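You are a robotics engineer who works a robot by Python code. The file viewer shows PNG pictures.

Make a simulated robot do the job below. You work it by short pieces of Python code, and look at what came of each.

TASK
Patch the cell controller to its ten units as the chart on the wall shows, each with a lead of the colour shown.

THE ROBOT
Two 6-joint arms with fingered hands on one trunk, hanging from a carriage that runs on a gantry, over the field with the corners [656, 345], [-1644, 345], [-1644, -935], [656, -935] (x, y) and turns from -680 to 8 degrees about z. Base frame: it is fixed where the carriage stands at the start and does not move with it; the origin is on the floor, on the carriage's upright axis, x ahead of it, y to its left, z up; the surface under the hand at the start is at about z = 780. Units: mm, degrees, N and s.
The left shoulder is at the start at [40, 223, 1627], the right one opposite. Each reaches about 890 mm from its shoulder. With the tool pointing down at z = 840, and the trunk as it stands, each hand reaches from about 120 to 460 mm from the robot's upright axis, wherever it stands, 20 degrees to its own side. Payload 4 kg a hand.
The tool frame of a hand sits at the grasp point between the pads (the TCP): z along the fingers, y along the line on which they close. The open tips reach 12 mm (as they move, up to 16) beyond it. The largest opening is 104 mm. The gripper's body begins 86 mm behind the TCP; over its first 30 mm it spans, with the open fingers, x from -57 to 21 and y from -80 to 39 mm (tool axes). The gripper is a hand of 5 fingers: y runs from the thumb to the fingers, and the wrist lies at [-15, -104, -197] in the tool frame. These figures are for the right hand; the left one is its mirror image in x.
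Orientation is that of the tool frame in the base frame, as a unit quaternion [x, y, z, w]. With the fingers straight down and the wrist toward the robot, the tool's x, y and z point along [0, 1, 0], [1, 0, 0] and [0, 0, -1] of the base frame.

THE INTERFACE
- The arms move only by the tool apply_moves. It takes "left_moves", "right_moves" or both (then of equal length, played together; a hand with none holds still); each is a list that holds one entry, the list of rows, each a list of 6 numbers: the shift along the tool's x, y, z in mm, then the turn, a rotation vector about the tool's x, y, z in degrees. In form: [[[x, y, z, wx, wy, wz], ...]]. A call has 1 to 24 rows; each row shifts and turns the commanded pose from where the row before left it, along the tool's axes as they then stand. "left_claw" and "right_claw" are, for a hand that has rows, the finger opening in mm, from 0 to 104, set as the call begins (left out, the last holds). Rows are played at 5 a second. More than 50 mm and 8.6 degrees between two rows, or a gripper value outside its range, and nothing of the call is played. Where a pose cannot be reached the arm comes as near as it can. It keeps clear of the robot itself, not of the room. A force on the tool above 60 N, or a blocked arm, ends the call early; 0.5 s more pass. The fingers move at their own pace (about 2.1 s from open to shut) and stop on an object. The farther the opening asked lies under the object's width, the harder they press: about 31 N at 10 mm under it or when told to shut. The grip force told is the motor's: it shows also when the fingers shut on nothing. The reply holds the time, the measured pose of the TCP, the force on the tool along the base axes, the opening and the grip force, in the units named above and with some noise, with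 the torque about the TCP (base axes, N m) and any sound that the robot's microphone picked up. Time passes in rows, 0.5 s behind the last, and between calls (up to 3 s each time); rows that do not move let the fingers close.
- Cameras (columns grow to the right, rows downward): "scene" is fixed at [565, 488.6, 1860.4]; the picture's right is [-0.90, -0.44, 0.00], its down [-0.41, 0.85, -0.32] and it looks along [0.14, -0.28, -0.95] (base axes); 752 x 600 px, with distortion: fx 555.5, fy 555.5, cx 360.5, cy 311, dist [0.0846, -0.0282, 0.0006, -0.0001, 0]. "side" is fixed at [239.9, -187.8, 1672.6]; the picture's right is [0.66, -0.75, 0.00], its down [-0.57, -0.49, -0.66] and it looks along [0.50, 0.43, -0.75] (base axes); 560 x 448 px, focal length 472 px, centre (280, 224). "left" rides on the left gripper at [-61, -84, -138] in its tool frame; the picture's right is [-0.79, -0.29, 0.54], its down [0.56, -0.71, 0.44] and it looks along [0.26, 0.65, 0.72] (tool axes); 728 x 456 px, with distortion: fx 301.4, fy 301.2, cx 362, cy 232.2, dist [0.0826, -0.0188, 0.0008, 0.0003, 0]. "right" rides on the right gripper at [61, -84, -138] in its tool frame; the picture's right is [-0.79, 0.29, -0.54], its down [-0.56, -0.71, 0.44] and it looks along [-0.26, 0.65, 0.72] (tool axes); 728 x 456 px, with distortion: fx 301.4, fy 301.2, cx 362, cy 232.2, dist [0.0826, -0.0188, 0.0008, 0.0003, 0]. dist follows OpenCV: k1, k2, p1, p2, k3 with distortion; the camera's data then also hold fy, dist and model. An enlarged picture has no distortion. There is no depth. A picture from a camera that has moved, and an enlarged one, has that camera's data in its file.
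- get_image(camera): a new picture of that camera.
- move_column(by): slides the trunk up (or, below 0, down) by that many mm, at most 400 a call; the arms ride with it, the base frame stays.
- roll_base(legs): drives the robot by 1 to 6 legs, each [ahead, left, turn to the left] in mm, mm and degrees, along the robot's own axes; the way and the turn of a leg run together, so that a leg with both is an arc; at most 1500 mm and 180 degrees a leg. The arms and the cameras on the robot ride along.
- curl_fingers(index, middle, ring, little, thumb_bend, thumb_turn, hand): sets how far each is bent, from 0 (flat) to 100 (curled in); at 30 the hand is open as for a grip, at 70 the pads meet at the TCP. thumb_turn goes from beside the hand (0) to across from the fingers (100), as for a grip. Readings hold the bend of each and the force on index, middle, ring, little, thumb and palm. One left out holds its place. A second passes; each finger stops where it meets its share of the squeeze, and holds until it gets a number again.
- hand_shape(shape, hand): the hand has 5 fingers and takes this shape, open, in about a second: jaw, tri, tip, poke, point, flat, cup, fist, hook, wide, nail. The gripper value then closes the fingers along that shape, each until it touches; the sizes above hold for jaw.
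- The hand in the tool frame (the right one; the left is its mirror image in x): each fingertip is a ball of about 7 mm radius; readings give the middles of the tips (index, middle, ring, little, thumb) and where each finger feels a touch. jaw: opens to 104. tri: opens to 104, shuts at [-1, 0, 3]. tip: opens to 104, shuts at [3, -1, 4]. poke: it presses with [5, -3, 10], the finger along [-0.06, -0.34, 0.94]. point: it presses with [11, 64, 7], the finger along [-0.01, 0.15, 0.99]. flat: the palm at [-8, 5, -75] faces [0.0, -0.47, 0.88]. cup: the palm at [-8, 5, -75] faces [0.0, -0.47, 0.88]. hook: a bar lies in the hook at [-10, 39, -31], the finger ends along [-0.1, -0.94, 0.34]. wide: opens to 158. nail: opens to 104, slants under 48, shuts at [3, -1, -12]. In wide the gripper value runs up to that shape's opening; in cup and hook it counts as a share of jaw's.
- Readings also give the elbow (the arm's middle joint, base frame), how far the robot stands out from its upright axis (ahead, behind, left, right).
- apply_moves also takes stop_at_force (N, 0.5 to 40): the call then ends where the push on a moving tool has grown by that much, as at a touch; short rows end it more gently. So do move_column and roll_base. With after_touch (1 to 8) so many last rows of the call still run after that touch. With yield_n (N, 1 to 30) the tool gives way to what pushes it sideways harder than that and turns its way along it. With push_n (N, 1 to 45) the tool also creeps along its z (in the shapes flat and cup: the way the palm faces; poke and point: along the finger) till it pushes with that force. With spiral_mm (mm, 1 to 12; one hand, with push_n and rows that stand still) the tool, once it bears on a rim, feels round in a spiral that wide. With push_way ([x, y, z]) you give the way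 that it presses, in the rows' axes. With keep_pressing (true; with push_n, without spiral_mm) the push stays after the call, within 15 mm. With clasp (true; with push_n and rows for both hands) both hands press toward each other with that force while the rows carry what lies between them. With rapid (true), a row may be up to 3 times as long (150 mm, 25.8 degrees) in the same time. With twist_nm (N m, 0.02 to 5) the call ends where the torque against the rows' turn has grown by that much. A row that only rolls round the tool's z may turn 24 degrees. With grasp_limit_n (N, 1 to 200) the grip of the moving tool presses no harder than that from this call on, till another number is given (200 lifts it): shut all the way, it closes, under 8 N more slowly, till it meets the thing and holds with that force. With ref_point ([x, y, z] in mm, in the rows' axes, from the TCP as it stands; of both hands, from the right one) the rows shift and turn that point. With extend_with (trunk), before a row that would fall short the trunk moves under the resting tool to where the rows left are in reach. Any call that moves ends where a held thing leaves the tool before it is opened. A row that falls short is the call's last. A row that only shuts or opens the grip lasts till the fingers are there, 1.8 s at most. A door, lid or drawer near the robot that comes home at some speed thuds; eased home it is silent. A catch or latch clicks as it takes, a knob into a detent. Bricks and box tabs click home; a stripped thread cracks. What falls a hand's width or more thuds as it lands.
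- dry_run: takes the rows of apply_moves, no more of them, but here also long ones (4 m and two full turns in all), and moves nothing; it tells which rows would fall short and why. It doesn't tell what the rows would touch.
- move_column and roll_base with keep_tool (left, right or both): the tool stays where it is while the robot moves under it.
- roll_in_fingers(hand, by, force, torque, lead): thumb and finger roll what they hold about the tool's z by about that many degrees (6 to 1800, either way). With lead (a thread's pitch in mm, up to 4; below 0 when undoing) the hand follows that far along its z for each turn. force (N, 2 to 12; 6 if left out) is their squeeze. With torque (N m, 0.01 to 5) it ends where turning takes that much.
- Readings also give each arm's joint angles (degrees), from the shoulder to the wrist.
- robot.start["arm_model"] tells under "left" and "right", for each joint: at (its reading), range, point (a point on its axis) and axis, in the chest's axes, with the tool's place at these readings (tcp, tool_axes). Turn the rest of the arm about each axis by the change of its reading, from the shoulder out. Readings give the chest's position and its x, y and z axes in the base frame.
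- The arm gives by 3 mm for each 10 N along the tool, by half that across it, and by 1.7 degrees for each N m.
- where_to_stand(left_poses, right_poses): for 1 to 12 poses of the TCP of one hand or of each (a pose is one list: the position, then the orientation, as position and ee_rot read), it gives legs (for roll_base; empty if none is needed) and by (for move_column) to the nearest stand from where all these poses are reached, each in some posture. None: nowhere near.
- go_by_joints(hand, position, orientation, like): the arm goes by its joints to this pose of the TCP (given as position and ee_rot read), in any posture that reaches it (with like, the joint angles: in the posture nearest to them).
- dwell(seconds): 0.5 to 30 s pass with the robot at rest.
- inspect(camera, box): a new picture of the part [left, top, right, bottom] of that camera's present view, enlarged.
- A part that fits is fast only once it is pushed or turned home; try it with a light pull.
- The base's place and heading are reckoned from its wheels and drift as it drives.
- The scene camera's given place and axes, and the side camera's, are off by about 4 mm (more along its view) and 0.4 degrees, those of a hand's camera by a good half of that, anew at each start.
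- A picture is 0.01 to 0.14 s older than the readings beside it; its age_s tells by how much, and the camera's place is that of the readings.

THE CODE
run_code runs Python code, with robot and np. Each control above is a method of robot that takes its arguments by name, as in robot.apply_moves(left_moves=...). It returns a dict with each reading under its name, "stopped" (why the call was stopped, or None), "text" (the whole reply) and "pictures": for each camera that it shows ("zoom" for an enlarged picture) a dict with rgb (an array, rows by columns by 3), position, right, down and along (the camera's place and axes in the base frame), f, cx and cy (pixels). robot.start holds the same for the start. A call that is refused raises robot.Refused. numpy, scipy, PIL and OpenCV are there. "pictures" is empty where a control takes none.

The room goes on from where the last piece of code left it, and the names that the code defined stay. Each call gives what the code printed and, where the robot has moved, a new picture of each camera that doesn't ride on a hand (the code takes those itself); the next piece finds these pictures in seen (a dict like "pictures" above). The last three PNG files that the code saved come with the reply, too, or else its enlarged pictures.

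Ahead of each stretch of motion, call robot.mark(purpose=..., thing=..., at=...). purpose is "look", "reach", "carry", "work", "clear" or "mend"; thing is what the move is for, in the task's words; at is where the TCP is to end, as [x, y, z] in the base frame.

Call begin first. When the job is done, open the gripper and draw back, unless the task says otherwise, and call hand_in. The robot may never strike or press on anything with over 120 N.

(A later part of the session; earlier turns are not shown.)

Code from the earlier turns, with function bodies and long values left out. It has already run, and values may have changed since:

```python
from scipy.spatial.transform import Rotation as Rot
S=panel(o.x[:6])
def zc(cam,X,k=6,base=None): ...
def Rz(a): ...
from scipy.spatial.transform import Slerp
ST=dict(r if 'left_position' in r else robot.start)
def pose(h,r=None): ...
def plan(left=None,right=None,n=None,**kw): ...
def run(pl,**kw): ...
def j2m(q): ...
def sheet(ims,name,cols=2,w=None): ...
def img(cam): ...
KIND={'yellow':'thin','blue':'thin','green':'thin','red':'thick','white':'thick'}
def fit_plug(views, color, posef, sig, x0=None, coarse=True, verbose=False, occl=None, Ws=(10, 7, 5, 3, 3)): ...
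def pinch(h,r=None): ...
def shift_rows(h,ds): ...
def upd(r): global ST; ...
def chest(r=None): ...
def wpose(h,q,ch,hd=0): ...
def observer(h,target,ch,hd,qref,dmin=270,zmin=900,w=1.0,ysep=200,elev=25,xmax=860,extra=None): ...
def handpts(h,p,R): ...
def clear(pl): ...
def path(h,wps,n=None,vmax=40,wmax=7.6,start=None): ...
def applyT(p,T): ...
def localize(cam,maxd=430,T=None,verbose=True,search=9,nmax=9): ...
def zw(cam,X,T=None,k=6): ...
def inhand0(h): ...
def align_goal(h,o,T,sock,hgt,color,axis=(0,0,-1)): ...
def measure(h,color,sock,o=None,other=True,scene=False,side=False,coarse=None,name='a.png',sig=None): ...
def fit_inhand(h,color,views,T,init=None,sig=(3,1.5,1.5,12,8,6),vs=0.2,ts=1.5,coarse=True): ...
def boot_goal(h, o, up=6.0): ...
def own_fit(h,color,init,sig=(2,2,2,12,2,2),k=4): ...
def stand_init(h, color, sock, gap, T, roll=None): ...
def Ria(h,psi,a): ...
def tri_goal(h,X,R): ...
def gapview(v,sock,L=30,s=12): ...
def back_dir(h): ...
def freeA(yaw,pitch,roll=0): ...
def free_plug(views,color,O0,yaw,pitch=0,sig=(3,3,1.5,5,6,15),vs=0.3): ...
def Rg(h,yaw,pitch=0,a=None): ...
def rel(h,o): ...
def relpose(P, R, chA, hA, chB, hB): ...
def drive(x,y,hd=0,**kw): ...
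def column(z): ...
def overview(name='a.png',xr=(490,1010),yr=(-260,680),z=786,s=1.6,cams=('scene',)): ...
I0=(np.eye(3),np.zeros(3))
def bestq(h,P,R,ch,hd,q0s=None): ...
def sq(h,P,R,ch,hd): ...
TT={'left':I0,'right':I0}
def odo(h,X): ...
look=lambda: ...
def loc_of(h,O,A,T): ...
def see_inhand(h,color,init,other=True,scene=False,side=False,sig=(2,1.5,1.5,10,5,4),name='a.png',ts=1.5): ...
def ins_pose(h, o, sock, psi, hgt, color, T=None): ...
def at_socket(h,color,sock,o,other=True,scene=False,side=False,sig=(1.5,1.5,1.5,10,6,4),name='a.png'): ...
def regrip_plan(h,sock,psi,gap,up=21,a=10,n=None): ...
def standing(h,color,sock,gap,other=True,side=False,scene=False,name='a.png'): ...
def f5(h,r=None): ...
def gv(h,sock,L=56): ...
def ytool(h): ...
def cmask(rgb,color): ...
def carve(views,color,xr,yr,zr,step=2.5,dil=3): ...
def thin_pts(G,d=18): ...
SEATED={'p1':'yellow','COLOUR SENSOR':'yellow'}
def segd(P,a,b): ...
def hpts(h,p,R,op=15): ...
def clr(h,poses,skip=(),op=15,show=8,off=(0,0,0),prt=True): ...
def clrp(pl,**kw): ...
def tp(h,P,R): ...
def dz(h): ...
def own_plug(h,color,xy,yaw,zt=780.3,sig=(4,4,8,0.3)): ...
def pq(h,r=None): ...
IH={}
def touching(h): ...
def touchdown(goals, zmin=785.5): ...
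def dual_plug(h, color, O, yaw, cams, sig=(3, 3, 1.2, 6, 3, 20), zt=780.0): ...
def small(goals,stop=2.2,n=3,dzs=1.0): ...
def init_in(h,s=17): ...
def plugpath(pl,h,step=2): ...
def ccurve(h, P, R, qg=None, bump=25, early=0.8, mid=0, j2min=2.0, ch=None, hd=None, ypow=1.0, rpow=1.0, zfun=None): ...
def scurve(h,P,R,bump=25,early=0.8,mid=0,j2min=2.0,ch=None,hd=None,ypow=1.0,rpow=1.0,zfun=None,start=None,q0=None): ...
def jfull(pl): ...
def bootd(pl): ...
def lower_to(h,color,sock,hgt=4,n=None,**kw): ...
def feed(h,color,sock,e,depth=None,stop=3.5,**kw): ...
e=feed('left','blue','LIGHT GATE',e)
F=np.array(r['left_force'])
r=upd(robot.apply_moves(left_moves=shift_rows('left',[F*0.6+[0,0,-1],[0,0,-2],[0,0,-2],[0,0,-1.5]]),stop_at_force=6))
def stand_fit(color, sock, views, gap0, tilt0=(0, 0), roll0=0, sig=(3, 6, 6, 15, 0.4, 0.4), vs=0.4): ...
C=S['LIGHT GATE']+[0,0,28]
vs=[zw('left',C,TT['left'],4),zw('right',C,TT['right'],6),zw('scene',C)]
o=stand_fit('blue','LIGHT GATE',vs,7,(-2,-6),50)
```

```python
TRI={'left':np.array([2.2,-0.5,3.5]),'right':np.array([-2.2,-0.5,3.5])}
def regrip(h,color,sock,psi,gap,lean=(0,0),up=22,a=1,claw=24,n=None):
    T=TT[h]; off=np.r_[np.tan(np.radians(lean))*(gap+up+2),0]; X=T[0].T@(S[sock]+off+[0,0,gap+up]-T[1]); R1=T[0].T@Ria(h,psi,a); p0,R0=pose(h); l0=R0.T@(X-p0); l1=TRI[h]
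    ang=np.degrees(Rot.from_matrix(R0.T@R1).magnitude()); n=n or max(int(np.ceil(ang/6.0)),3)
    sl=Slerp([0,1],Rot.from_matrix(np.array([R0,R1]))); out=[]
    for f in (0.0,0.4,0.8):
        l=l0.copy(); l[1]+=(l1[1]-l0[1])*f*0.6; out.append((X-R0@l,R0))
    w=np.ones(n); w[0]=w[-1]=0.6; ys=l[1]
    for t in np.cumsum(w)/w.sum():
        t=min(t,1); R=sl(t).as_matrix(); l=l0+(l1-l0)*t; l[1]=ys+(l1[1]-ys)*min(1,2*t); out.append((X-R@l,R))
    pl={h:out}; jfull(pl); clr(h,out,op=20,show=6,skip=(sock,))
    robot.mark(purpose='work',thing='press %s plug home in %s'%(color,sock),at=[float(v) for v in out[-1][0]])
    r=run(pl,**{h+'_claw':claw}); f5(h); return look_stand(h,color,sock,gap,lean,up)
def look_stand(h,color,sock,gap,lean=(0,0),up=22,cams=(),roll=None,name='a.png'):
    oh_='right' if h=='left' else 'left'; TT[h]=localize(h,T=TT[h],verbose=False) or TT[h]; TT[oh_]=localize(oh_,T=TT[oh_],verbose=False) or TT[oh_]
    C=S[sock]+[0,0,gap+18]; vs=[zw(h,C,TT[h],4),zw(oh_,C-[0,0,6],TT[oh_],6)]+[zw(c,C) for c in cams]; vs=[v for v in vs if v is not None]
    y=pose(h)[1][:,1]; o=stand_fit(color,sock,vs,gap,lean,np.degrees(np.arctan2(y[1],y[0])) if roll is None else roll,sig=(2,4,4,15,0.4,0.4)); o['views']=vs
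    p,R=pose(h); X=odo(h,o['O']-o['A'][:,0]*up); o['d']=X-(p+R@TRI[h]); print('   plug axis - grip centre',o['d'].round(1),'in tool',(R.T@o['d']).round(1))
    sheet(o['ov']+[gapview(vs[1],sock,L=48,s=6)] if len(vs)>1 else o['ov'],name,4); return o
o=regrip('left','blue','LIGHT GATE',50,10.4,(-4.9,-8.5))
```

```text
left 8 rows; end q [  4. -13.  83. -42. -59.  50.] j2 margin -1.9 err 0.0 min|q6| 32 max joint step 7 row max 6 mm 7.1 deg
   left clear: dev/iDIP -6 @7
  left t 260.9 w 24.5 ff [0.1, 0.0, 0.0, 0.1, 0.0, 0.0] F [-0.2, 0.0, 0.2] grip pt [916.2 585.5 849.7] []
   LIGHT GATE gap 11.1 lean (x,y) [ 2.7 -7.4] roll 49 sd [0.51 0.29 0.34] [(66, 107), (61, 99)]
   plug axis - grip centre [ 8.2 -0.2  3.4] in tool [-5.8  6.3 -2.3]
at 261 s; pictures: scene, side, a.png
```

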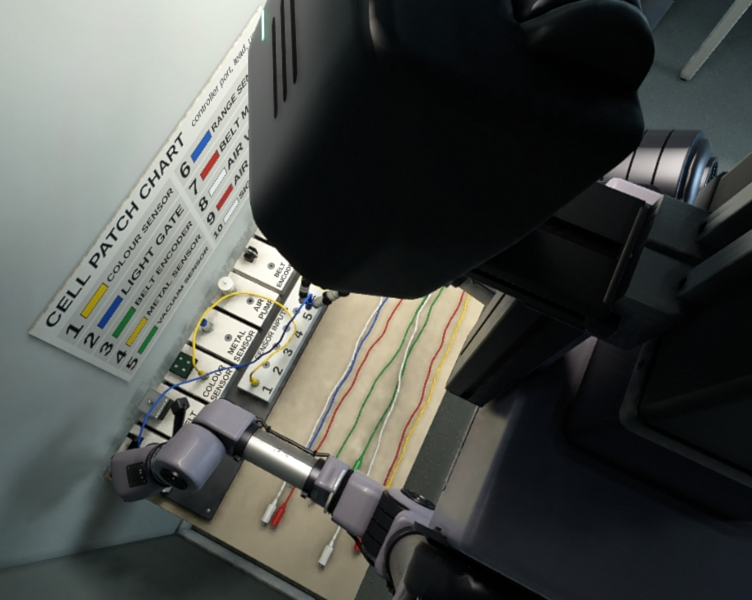

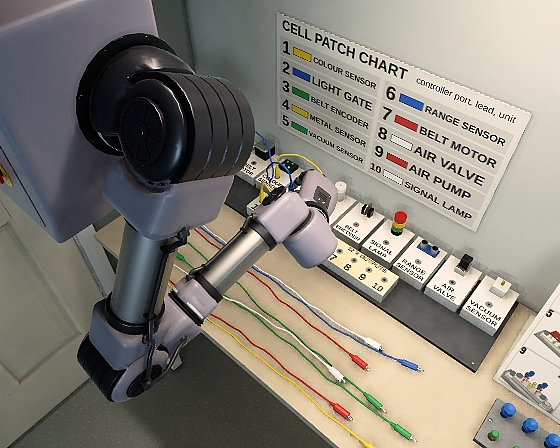

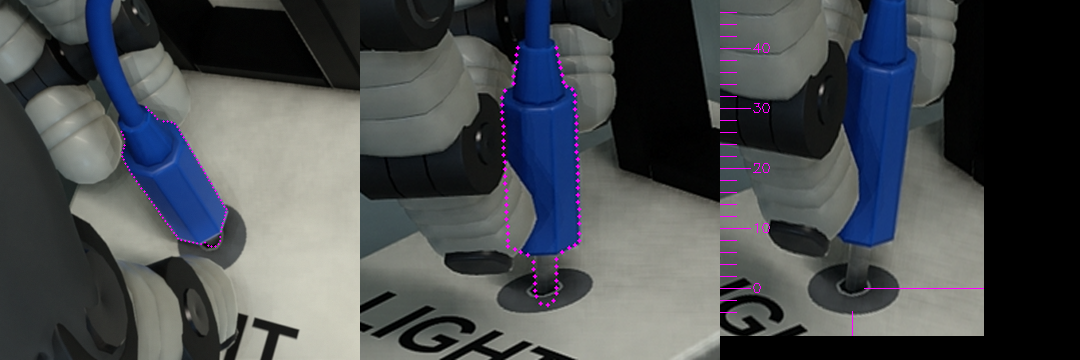

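```python
ch,hd=chest(); X=odo('left',o['O']-o['A'][:,0]*22); print(X, ST['left_joint angles'], j2m(np.array(ST['left_joint angles'])))
R=pose('left')[1]; print('now psi',np.degrees(np.arctan2(R[0,1],R[1,1])),'z',R[:,2])
for ps,a in ((55,8),(60,6),(65,3),(70,1),(75,0)):
    R=Ria('left',ps,a); print(ps,a,sq('left',tri_goal('left',X,R),R,ch,hd),sq('left',tri_goal('left',X+[-8,-3,-25],R),R,ch,hd))
# device outlines
v1=zc('scene',[965,587,840]); v2=zw('right',[965,587,840],TT['right'],5); v3=zw('left',[965,575,840],TT['left'],2)
sheet([v2,v3],'a.png',2)
```

```text
[924.39 585.33 853.07] [1.4, -11.5, 0.0, 86.7, -35.7, -54.7, 51.4] 0.1843749999999993
now psi 49.86484621448695 z [ 0.12 -0.07 -0.99]
55 8 [  2 -10  88 -30 -55  45] e0 j1 [  1 -10  84 -32 -51  47] e0 j1
60 6 [  2 -10  88 -28 -55  38] e0 j2 [  1 -10  85 -29 -51  41] e0 j2
65 3 [  3 -10  88 -26 -55  31] e0 j2 [  2 -10  85 -28 -51  34] e0 j2
70 1 [  3 -10  89 -24 -55  25] e0 j2 [  2 -10  85 -25 -51  27] e0 j2
75 0 [  3  -9  90 -20 -55  18] e0 j3 [  1  -9  86 -21 -50  20] e0 j3
at 261 s; pictures: a.png
```

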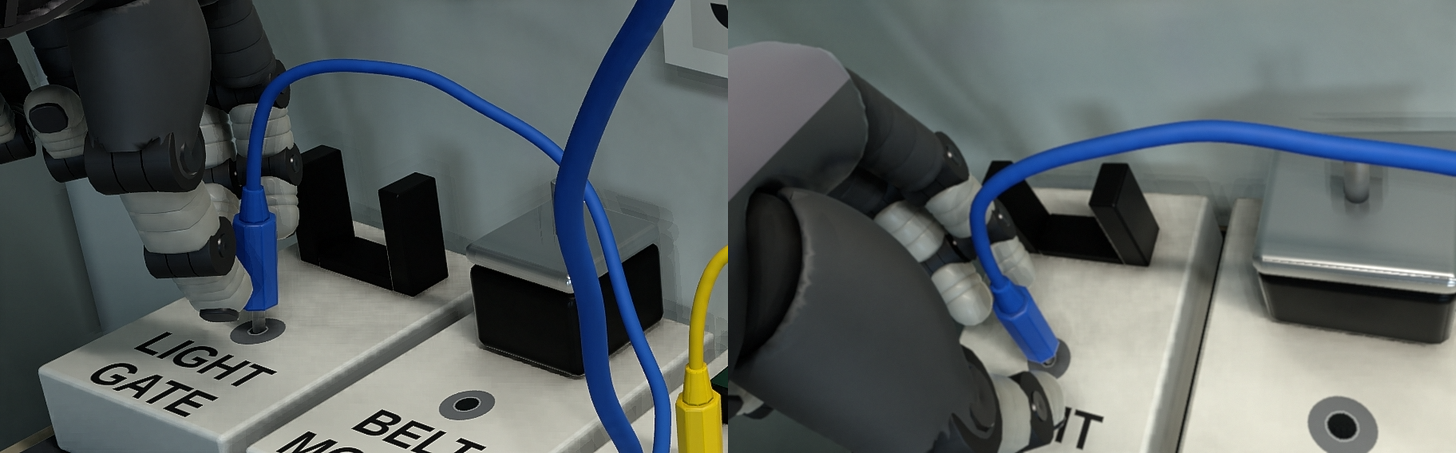

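```python
import re
def dry_tips(h,rows):
    t=robot.dry_run(**{h+'_moves':[rows]})['text']; m=re.search(h+r' fingertips at the last pose.*?: (\[\[.*?\]\])',t); return np.array(eval(m.group(1))) if m else t
def cmd_pose(h):
    t0=dry_tips(h,[[0,0,0,0,0,0]]); ax=[(dry_tips(h,[[float(v) for v in np.r_[np.eye(3)[k]*600,0,0,0]]])-t0).mean(0)/600 for k in range(3)]
    U,_,Vt=np.linalg.svd(np.array(ax).T); R=U@Vt; p=(t0-np.array(ST[h+'_fingertips'])@R.T).mean(0); return p,R
pc,Rc=cmd_pose('left'); p,R=pose('left'); print(pc-p,np.degrees(Rot.from_matrix(R.T@Rc).as_rotvec()))
pc2,Rc2=cmd_pose('right'); p,R=pose('right'); print(pc2-p,np.degrees(Rot.from_matrix(R.T@Rc2).as_rotvec()))
sheet([np.zeros((8,8,3),np.uint8)],'a.png')
```

```text
[ 0.83 -0.16 -0.24] [0.11 0.06 0.1 ]
[ 0.   -0.12  1.07] [ 0.11  0.04 -0.08]
at 261 s; pictures: scene, side, a.png
```

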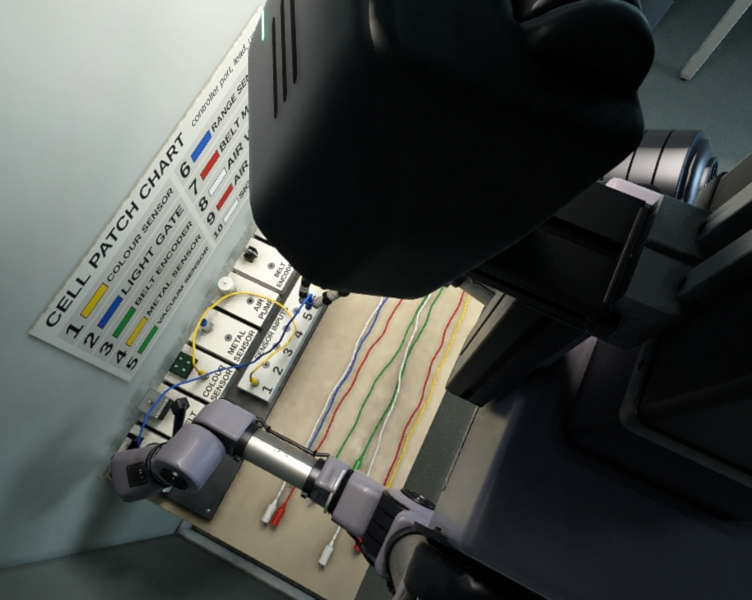

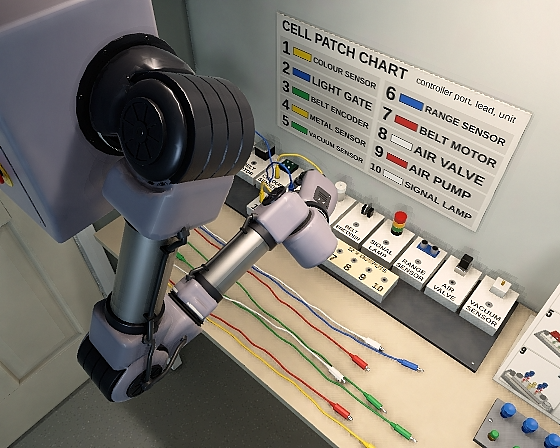

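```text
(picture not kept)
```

```python
R1=TT['left'][0].T@Ria('left',72,2); pl=plan(left=[(tri_goal('left',X,R1),R1)],n=5); jfull(pl)
r=run(pl,left_claw=20); f5('left'); o=look_stand('left','blue','LIGHT GATE',o['gap'],o['tilt'],roll=o['roll'])
```

```text
left 5 rows; end q [  3.  -9.  90. -21. -55.  22.] j2 margin 0.3 err 0.0 min|q6| 54 max joint step 7 row max 2 mm 5.6 deg
  left t 262.3 w 20.3 ff [0.0, 0.0, 0.1, 0.0, 0.0, 0.0] F [-0.5, 0.3, -0.3] grip pt [924.5 584.8 852.1] []
   LIGHT GATE gap 11.1 lean (x,y) [ 5.  -6.8] roll 47 sd [0.53 0.42 0.36] [(53, 120), (61, 101)]
   plug axis - grip centre [ 2.3 -0.3  2.5] in tool [-1.1  2.2 -2.4]
at 262 s; pictures: scene, side, a.png
```

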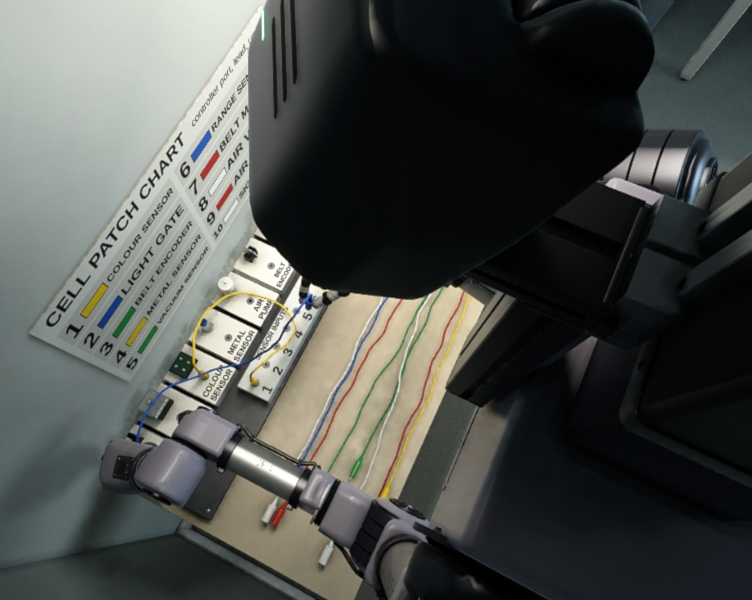

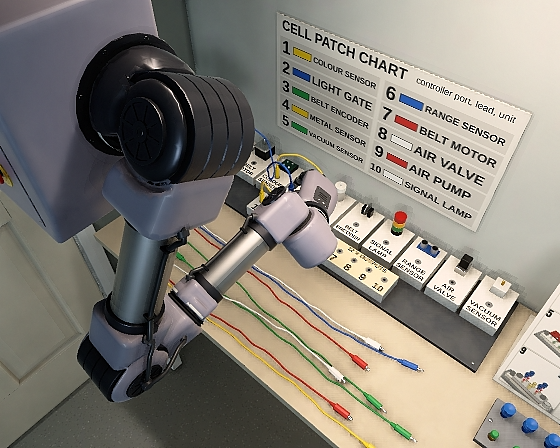

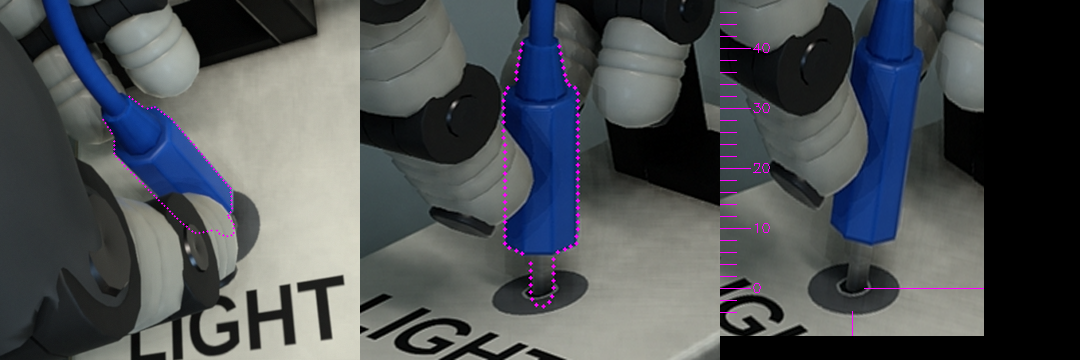

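```python
def t3(h,r=None):
    r=r or ST; T=r.get(h+'_touch') or [None]*5; print('   tips',[r[h+'_fingertips'][i] for i in (0,1,4)],'touch',[T[i] for i in (0,1,4)],'tq',r[h+'_ft_torque'])
R=pose('left')[1]; d=R[:,0]*(R[:,0]@o['d'])+R[:,1]*1.0+np.array([0,0,1.5])
r=upd(robot.apply_moves(left_moves=shift_rows('left',[d]+[[0,0,0]]*5),left_claw=0,grasp_limit_n=12)); f5('left'); t3('left')
o=look_stand('left','blue','LIGHT GATE',o['gap'],o['tilt'],roll=o['roll'],cams=())
```

```text
left t 264.0 w 6.4 ff [4.3, 5.2, 0.0, 0.0, 8.7, 0.1] F [0.2, -0.8, 0.8] grip pt [926.3 585.2 854.8] []
   tips [[-6.0, 8.2, 4.2], [10.3, 9.4, 3.5], [0.2, -8.6, 1.8]] touch [[-2.6, 5.9, 3.5], [6.1, 6.0, 2.8], [2.4, -4.5, 2.9]] tq [0.02, 0.03, 0.02]
   LIGHT GATE gap 11.5 lean (x,y) [ 8.5 -4. ] roll 40 sd [0.47 0.34 0.3 ] [(48, 129), (53, 105)]
   plug axis - grip centre [ 1.4  2.  -1.1] in tool [1.5 1.9 1.1]
at 264 s; pictures: scene, side, a.png
```

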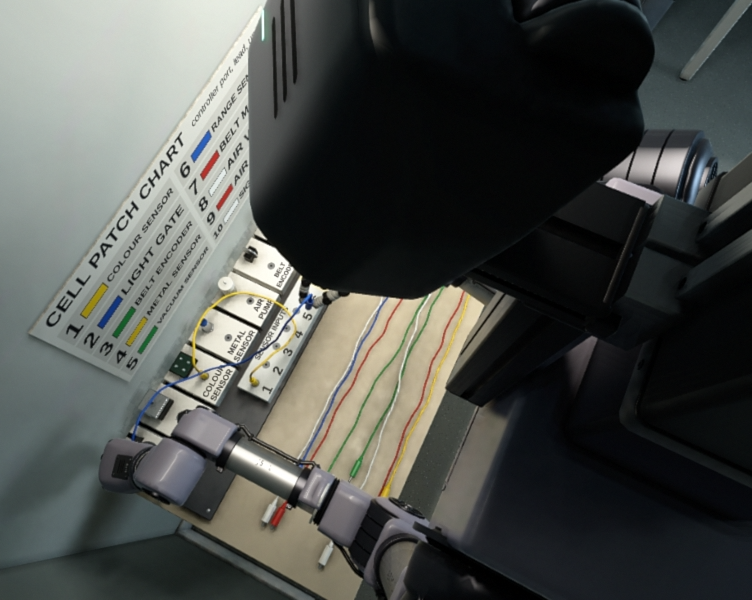

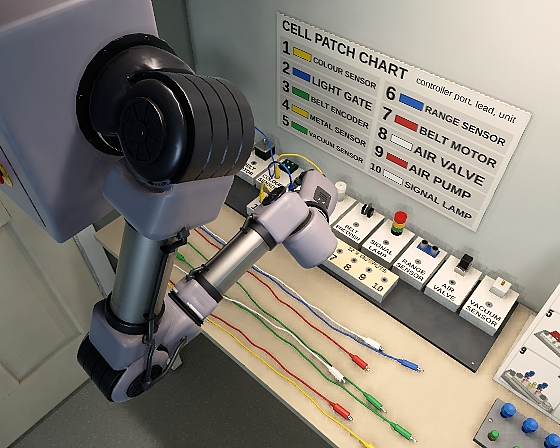

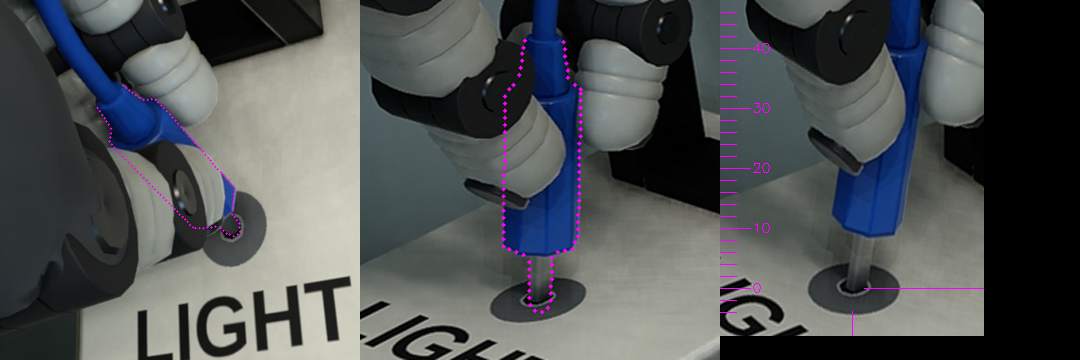

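```python
def upright(h,sock,o,frac=0.6,down=1.2,n=3):
    p,R=pose(h); T=TT[h]; piv=odo(h,o['O']+o['A'][:,0]*(o['gap']+1.5)); d=T[0].T@o['A'][:,0]; dn=T[0].T@np.array([0,0,-1.]); ax=np.cross(d,dn); rv=ax/np.linalg.norm(ax)*np.arctan2(np.linalg.norm(ax),d@dn)
    G=p+R@TRI[h]; out=[]
    for t in np.linspace(0,1,n+1)[1:]:
        Gt=piv+Rot.from_rotvec(rv*t).apply(G-piv)-[0,0,down*min(1,1.5*t)]; Rt=Rot.from_rotvec(rv*t*frac).as_matrix()@R; out.append((Gt-Rt@TRI[h],Rt))
    return out
ps=upright('left','LIGHT GATE',o); p,R=ps[-1]; ps+=[(p+[0,0,-1.6*k],R) for k in (1,2,3)]
pl={'left':ps}; jfull(pl); r=run(pl,stop_at_force=7); f5('left'); t3('left')
o=look_stand('left','blue','LIGHT GATE',7.5,(0,0),roll=o['roll']); pq('right')
```

```text
left 6 rows; end q [ -1.  -7.  91. -18. -48.  24.] j2 margin 3.3 err 0.0 min|q6| 48 max joint step 2 row max 2 mm 1.9 deg
  left t 265.5 w 5.7 ff [5.8, 7.2, 0.0, 0.2, 9.2, 0.0] F [0.9, -0.2, 4.8] grip pt [921.8 587.3 851.4] []
   tips [[-6.4, 7.9, 3.2], [9.3, 9.4, 4.1], [0.2, -8.6, 1.8]] touch [[-2.0, 6.0, 3.1], [6.3, 7.6, 3.3], [2.1, -3.6, 2.8]] tq [0.01, 0.03, 0.01]
   LIGHT GATE gap 9.2 lean (x,y) [ 3.1 -0.1] roll 39 sd [0.48 0.47 0.45] [(49, 132), (49, 105)]
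   plug axis - grip centre [ 2.7  1.9 -0.3] in tool [1.  3.1 0.5]
  right t 265.5 w 6.6 ff 5.0 5.3 F [-0.3, -0.5, -0.3] tips [[7.3, 14.1, 5.5], [4.5, -7.3, 2.1]]  I off(up-side,axial) [-0.9 -0.2] T off(up-side,axial) [-1.5  0.1] pinch [771.4 247.8 990. ]
at 266 s; pictures: scene, side, a.png
```

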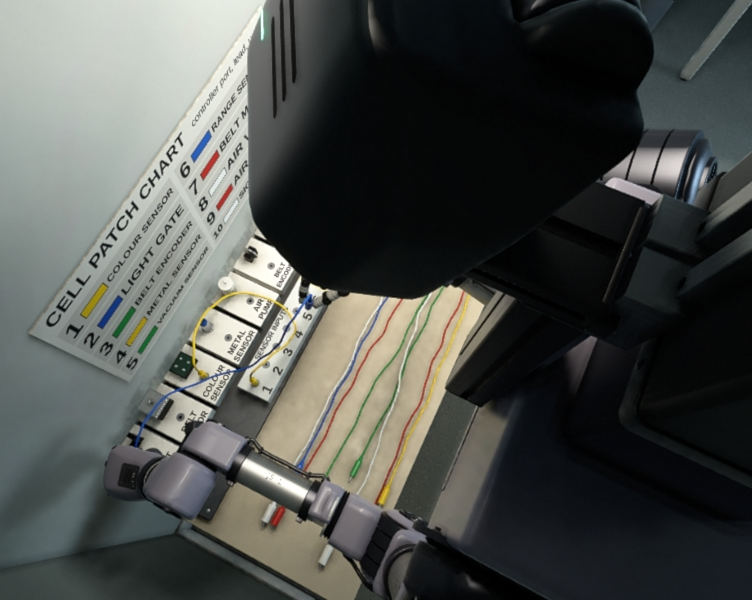

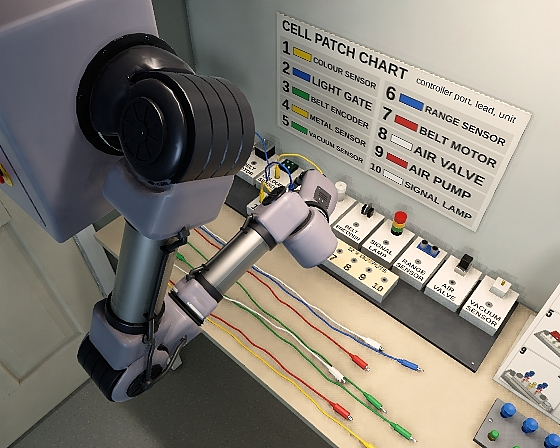

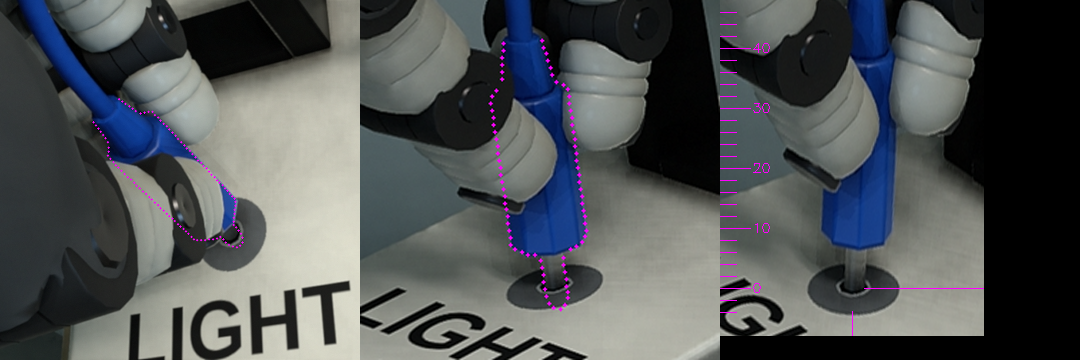

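```python
def press_step(h,down,ratio=0.42,extra=(0,0,0),n=None,stop=30,**kw):
    F=np.array(ST[h+'_force']); F[2]=0; n=n or max(2,int(round(down/3)))
    tot=np.array([0,0,-down])-ytool(h)*down*ratio+F*0.7+np.array(extra)
    r=upd(robot.apply_moves(**{h+'_moves':shift_rows(h,[tot/n]*n)},stop_at_force=stop,**kw)); f5(h); t3(h); return r
r=press_step('left',12,extra=(-1.2,0,0),grasp_limit_n=200)
o=look_stand('left','blue','LIGHT GATE',7,(0,0),roll=o['roll'])
```

```text
left t 266.7 w 3.6 ff [17.7, 24.7, 0.0, 0.0, 30.0, 0.0] F [-0.3, 0.1, 13.9] grip pt [921.3 587.8 845.4] []
   tips [[-5.7, 7.3, 3.2], [9.2, 9.3, 4.5], [1.3, -4.7, 1.4]] touch [[-2.9, 5.6, 2.9], [7.0, 7.9, 5.0], [2.0, -1.8, 1.4]] tq [0.1, -0.09, -0.01]
   LIGHT GATE gap 5.6 lean (x,y) [3.8 2.4] roll 62 sd [0.51 0.73 0.78] [(20, 139), (37, 107)]
   plug axis - grip centre [3.3 2.9 2.5] in tool [ 1.5  4.3 -2.1]
at 267 s; pictures: scene, side, a.png
```

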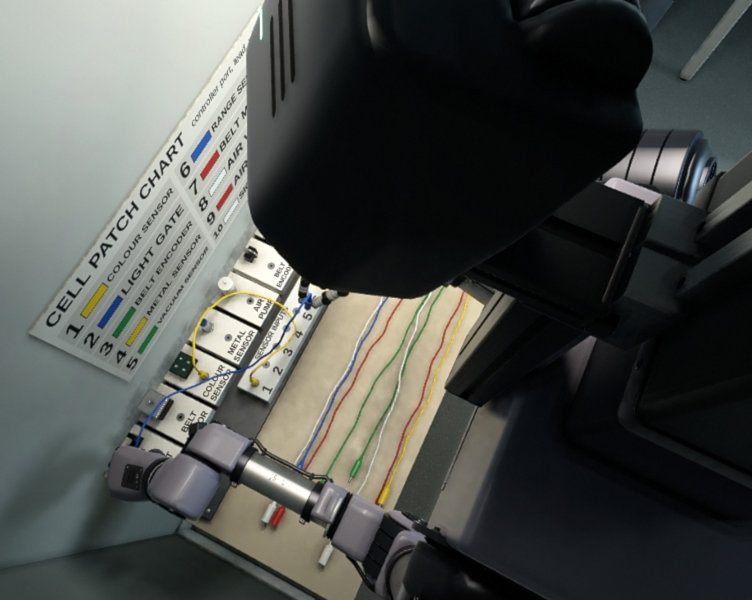

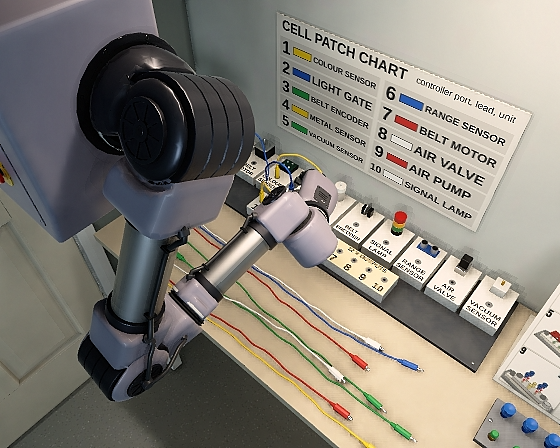

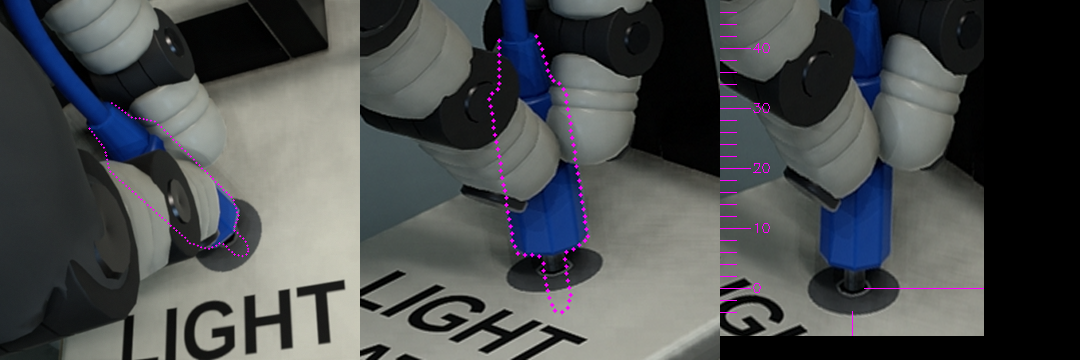

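```python
def axis_pt(h):
    T=ST.get(h+'_touch') or [None]*5; t=np.array(ST[h+'_fingertips'])[[0,1,4]]
    return np.array([(t[0,0]+t[1,0])/2,(t[2,1]+10.6+(t[0,1]+t[1,1])/2-6.3)/2,t[:,2].mean()])
def pin_moment(h,sock):
    p,R=pose(h); X=p+R@axis_pt(h); pin=np.r_[X[:2],odo(h,S[sock])[2]-4]; F=np.array(ST[h+'_force']); M=np.array(ST[h+'_ft_torque'])*1000+np.cross(p-pin,F); H=X[2]-pin[2]
    dF=np.array([-M[1]/H,M[0]/H,0]); return M[:2],dF
def press_step(h,sock,down,ratio=0.42,gain=0.8,n=None,stop=30,**kw):
    M,dF=pin_moment(h,sock); n=n or max(2,int(round(down/3))); print('   moment at pin',M.round(0),'shift',(-gain*dF).round(1))
    tot=np.array([0,0,-down])-ytool(h)*down*ratio; c=np.clip(-gain*dF,-4,4)
    rows=[tot/n+(c/2 if k<2 else 0) for k in range(n)]
    r=upd(robot.apply_moves(**{h+'_moves':shift_rows(h,rows)},stop_at_force=stop,**kw)); f5(h); t3(h); return 'snap' in r['text']
s=press_step('left','LIGHT GATE',9,ratio=0.36,stop=18); print(s,pin_moment('left','LIGHT GATE')); gv('left','LIGHT GATE',L=48)
```

```text
moment at pin [ 59. -49.] shift [-1.3 -1.6 -0. ]
  left t 267.7 w 3.4 ff [18.5, 27.4, 0.0, 0.0, 28.1, 0.1] F [2.1, 1.5, 18.8] grip pt [918.4 586.6 838.9] ['heard: snap']
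   tips [[-6.0, 5.9, 3.1], [9.2, 11.3, 4.2], [1.3, -4.7, 1.4]] touch [[-3.2, 6.2, 2.4], [5.9, 9.1, 5.7], [2.0, -1.1, 2.0]] tq [0.18, -0.19, 0.05]
True (array([ 91.21, -62.82]), array([2.64, 3.83, 0.  ]))
at 268 s; pictures: scene, side, a.png
```

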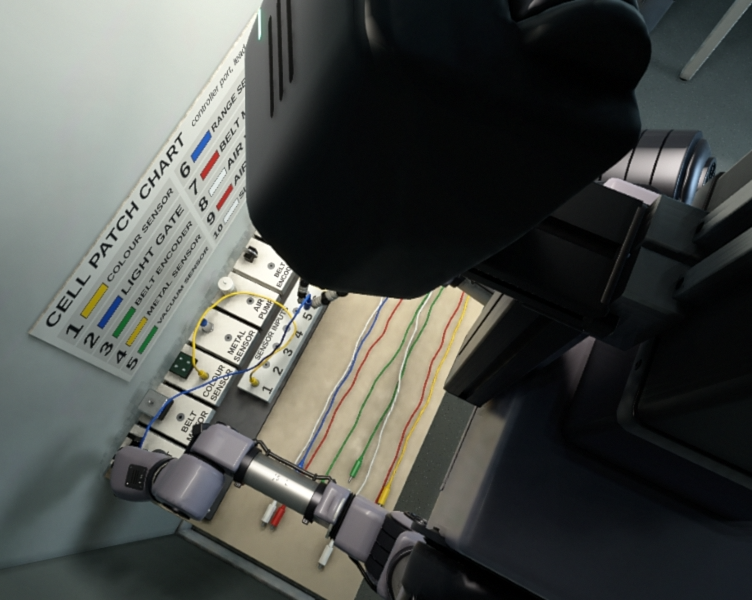

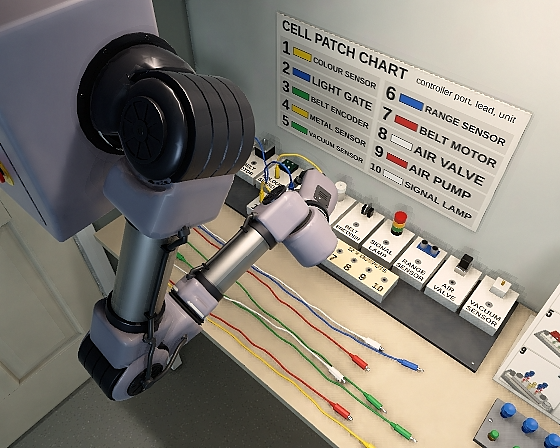

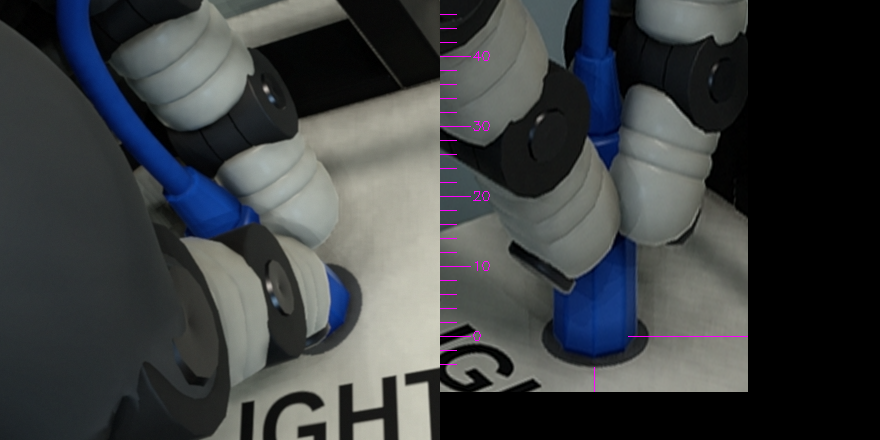

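```python
def pull(h,color,sock,n=5):
    F=np.array(ST[h+'_force']); f=F[2]+4.5; F[2]=0; tot=np.array([0,0,0.58*f])+ytool(h)*0.33*f+F*0.6
    robot.mark(purpose='work',thing='light pull on %s plug in %s'%(color,sock),at=[float(v) for v in pose(h)[0]+[0,0,2]])
    r=upd(robot.apply_moves(**{h+'_moves':shift_rows(h,[tot/n]*n)},grasp_limit_n=16)); f5(h); return r[h+'_force'][2]
f=pull('left','blue','LIGHT GATE'); gv('left','LIGHT GATE',L=48); SEATED['LIGHT GATE']='blue'
chC=np.array([175,341,1392.]); hC=7.5
Po,Ro,qo=observer('left',S['p2']+[0,0,20],chC,hC,[0,0,0,95,0,-50,30],dmin=300,zmin=900,ysep=190,elev=25,xmax=760)
ch,hd=chest(); print(sq('left',Po,Ro,ch,hd)); print(sq('right',pinch('right'),pose('right')[1],chC,hC)); pq('right')
```

```text
left t 268.9 w 4.6 ff [14.5, 15.9, 0.0, 0.1, 15.7, 0.1] F [-3.0, -1.6, 2.2] grip pt [919.7 586.5 840.9] []
observer left [  2.  -9.  91.  14. -31.   5.] pinch [725. 561. 900.] cam [ 592.  535. 1010.] wrist [587. 611. 991.] uv [666. 243.] dist 347 pin dir [ 0.33  0.08 -0.94] cost 0.4
[-43  -2 123  19 -16   8] e0 j7
[  6   6 102  42 -47  -1] e0 j17
  right t 268.9 w 6.6 ff 5.0 5.3 F [-0.9, -0.4, 0.7] tips [[7.3, 14.1, 5.5], [4.5, -7.3, 2.1]]  I off(up-side,axial) [-0.6 -0.4] T off(up-side,axial) [-3.2  0.6] pinch [770.9 247.5 990.2]
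at 269 s; pictures: scene, side, a.png
```

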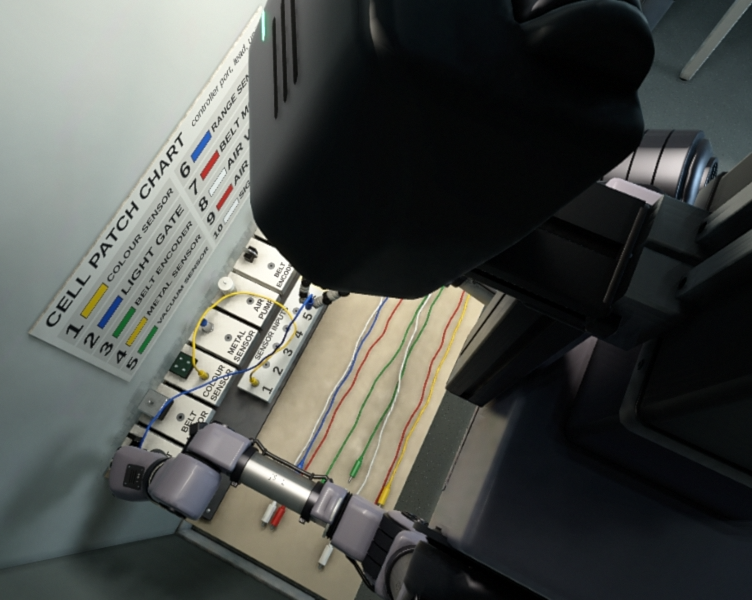

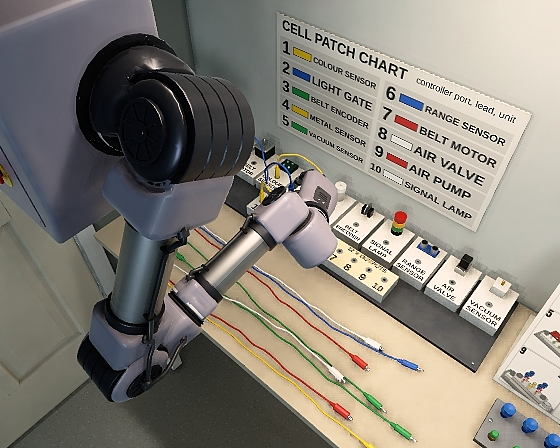

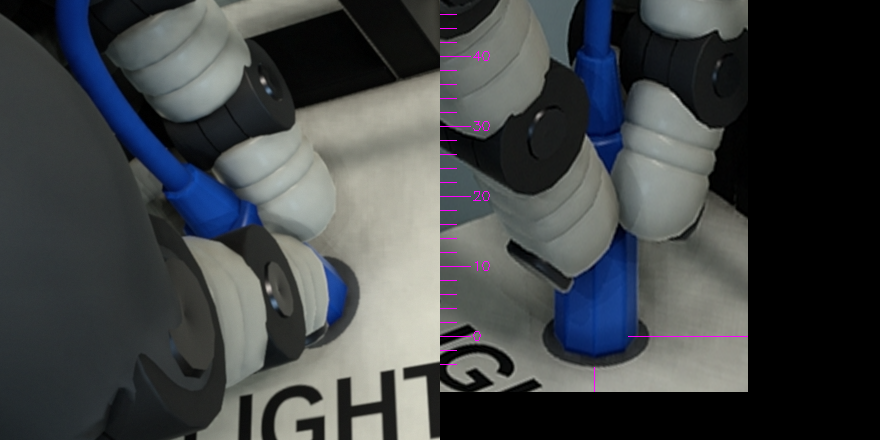

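```python
r=upd(robot.apply_moves(left_moves=shift_rows('left',[[-0.8,-0.5,1.7]]*3))); f5('left')
Po,Ro,qo=observer('left',S['p2']+[0,0,20],chC,hC,[8,-6,0,85,10,-45,15],dmin=270,zmin=905,ysep=200,elev=30,xmax=800,extra=lambda P,R:max(0,770-P[0])/8)
for t in (0,0.33,0.66,1): print(sq('left',Po,Ro,ch+(chC-ch)*t,hd+(hC-hd)*t),sq('right',pinch('right'),pose('right')[1],ch+(chC-ch)*t,hd+(hC-hd)*t))
def retreat_plan(h,goal=None,n=None,back=22,up=40):
    b=back_dir(h); P=pinch(h); p0,R=pose(h); w=[(P+b*back*0.3+[0,0,up*0.45],R),(P+b*back+[0,0,up],R)]
    if goal is not None: w+=scurve(h,*goal,bump=22,start=w[-1])[2:]
    pl=plan(**{h:w},n=n); pl[h]=[(p0,R)]*2+pl[h]; return pl
pl=retreat_plan('left',(Po,Ro)); jfull(pl); clr('left',pl['left'],op=20,show=15); print(np.array([p for p,R in pl['left']]).round(0).tolist())
gv('left','LIGHT GATE',L=48)
```

```text
left t 269.8 w 3.5 ff [12.2, 16.1, 0.1, 0.1, 10.9, 0.0] F [1.1, 1.0, -2.6] grip pt [917.6 584.9 843.3] []
observer left [ 11.  -8.  83.  20. -33.  -6.] pinch [770. 549. 905.] cam [ 634.  530. 1012.] wrist [ 638.  608. 1000.] uv [666. 248.] dist 318 pin dir [ 0.35  0.12 -0.93] cost 0.3
[-35  -2 122  22 -25  -1] e0 j8 [-29  -7 135  43 -55 -16] e0 j3
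[-20  -4 113  20 -32  -2] e0 j7 [-17  -3 126  40 -53  -8] e0 j8
[ -5  -6 101  19 -35  -4] e0 j5 [ -5   1 115  40 -51  -3] e0 j13
[ 11  -8  83  20 -33  -6] e0 j3 [  6   6 102  42 -47  -1] e0 j17
  left 9 rows; end q [-35.  -2. 122.  22. -25.  -1.] j2 margin 4.1 err 0.0 min|q6| 25 max joint step 10 row max 35 mm 6.3 deg
   left clear: dev/iDIP -5 @0, LIGHT GATE/itip 2 @0, units/ttip 14 @0
[[918.0, 583.0, 847.0], [918.0, 583.0, 847.0], [917.0, 589.0, 863.0], [909.0, 604.0, 891.0], [881.0, 594.0, 909.0], [850.0, 583.0, 917.0], [817.0, 572.0, 916.0], [786.0, 562.0, 910.0], [770.0, 556.0, 906.0]]
at 270 s; pictures: scene, side, a.png
```

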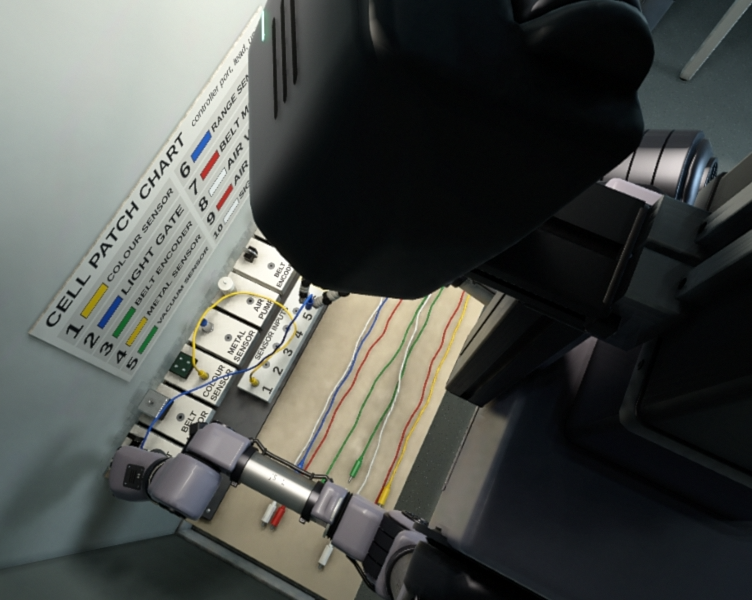

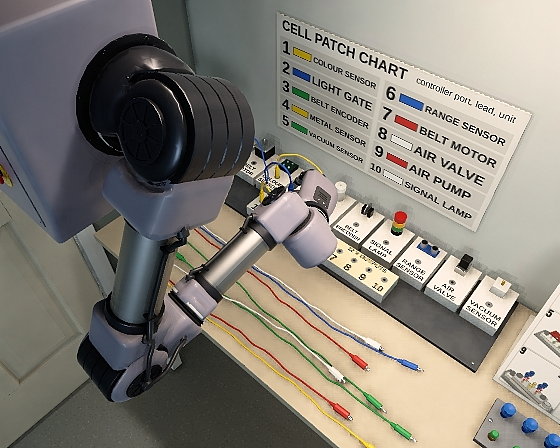

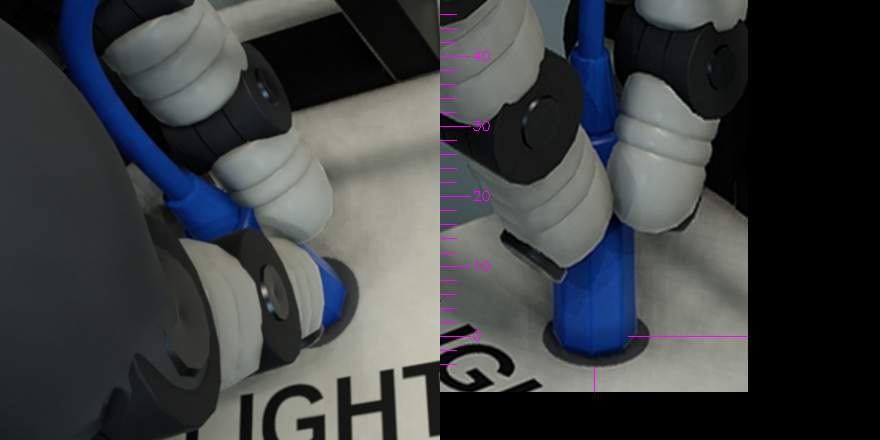

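```python
pl=retreat_plan('left',(Po,Ro),back=40,up=48); jfull(pl)
robot.mark(purpose='clear',thing='blue plug in LIGHT GATE',at=[float(v) for v in Po])
r=run(pl,left_claw=22,grasp_limit_n=200); f5('left'); pq('right')
robot.mark(purpose='carry',thing='blue plug to port 2',at=[828,346,865])
r=drive(chC[0],chC[1],hC,keep_tool='both'); print(chest(),r['stopped'],pinch('left'),pinch('right')); pq('right')
for h in ('left','right'): TT[h]=localize(h,T=I0) or I0
IH['right']=see_inhand('right','blue',IH['right']['loc'],other=True,scene=True,sig=(2,1.5,1.5,10,8,6))
sheet([img('left'),img('right')],'b.png',2,w=600)
```

```text
left 9 rows; end q [-35.  -2. 122.  22. -25.  -1.] j2 margin 4.1 err 0.0 min|q6| 25 max joint step 11 row max 39 mm 6.7 deg
  left t 273.1 w 23.1 ff [0.0, 0.1, 0.1, 0.1, 0.0, 0.0] F [-0.1, -0.3, -0.6] grip pt [770.5 557.5 903.6] []
  right t 273.1 w 6.5 ff 5.0 5.3 F [-0.4, -0.3, 0.7] tips [[7.3, 14.1, 5.5], [4.5, -7.3, 2.1]]  I off(up-side,axial) [-0.6 -1.2] T off(up-side,axial) [-1.8  1.4] pinch [771.8 246.9 990.4]  
(array([ 173.6,  336.9, 1392.5]), 7.481058323184126) None [766.79 544.73 907.77] [769.3  242.64 990.99]
  right t 278.5 w 6.4 ff 4.8 5.2 F [0.2, -0.1, -0.2] tips [[7.3, 14.1, 5.5], [4.5, -7.3, 2.1]]  I off(up-side,axial) [-0.5 -1.3] T off(up-side,axial) [-1.7  0.4] pinch [769.3 242.6 991. ]  
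left 16 marks, residual med 0.02 max 0.06 panel-odom at pinch [-0.1  -1.07  1.2 ] rot [-0.06  0.04 -0.03]
right 23 marks, residual med 0.04 max 0.09 panel-odom at pinch [0.76 1.6  0.6 ] rot [ 0.14 -0.02 -0.  ]
right x [ 1.84 -0.45  0.99 -5.31 -4.08  1.37 -0.4  -0.22 -0.04] sd [0.63 0.71 0.06 1.57 0.22 0.48 0.76 0.63 1.4 ] [(58, 144), (0, 0), (21, 42)] 
   tip [778.97 249.04 961.75] dir [ 0.16  0.09 -0.98] tilt 10.6 in tool: O [-2.54 -0.74 19.5 ] d [-0.53 -0.23  0.82]
   pinch 18.2 behind the front; axis - pinch (base) [-0.15  1.35  0.1 ]
at 279 s; pictures: scene, side, a.png, b.png
```

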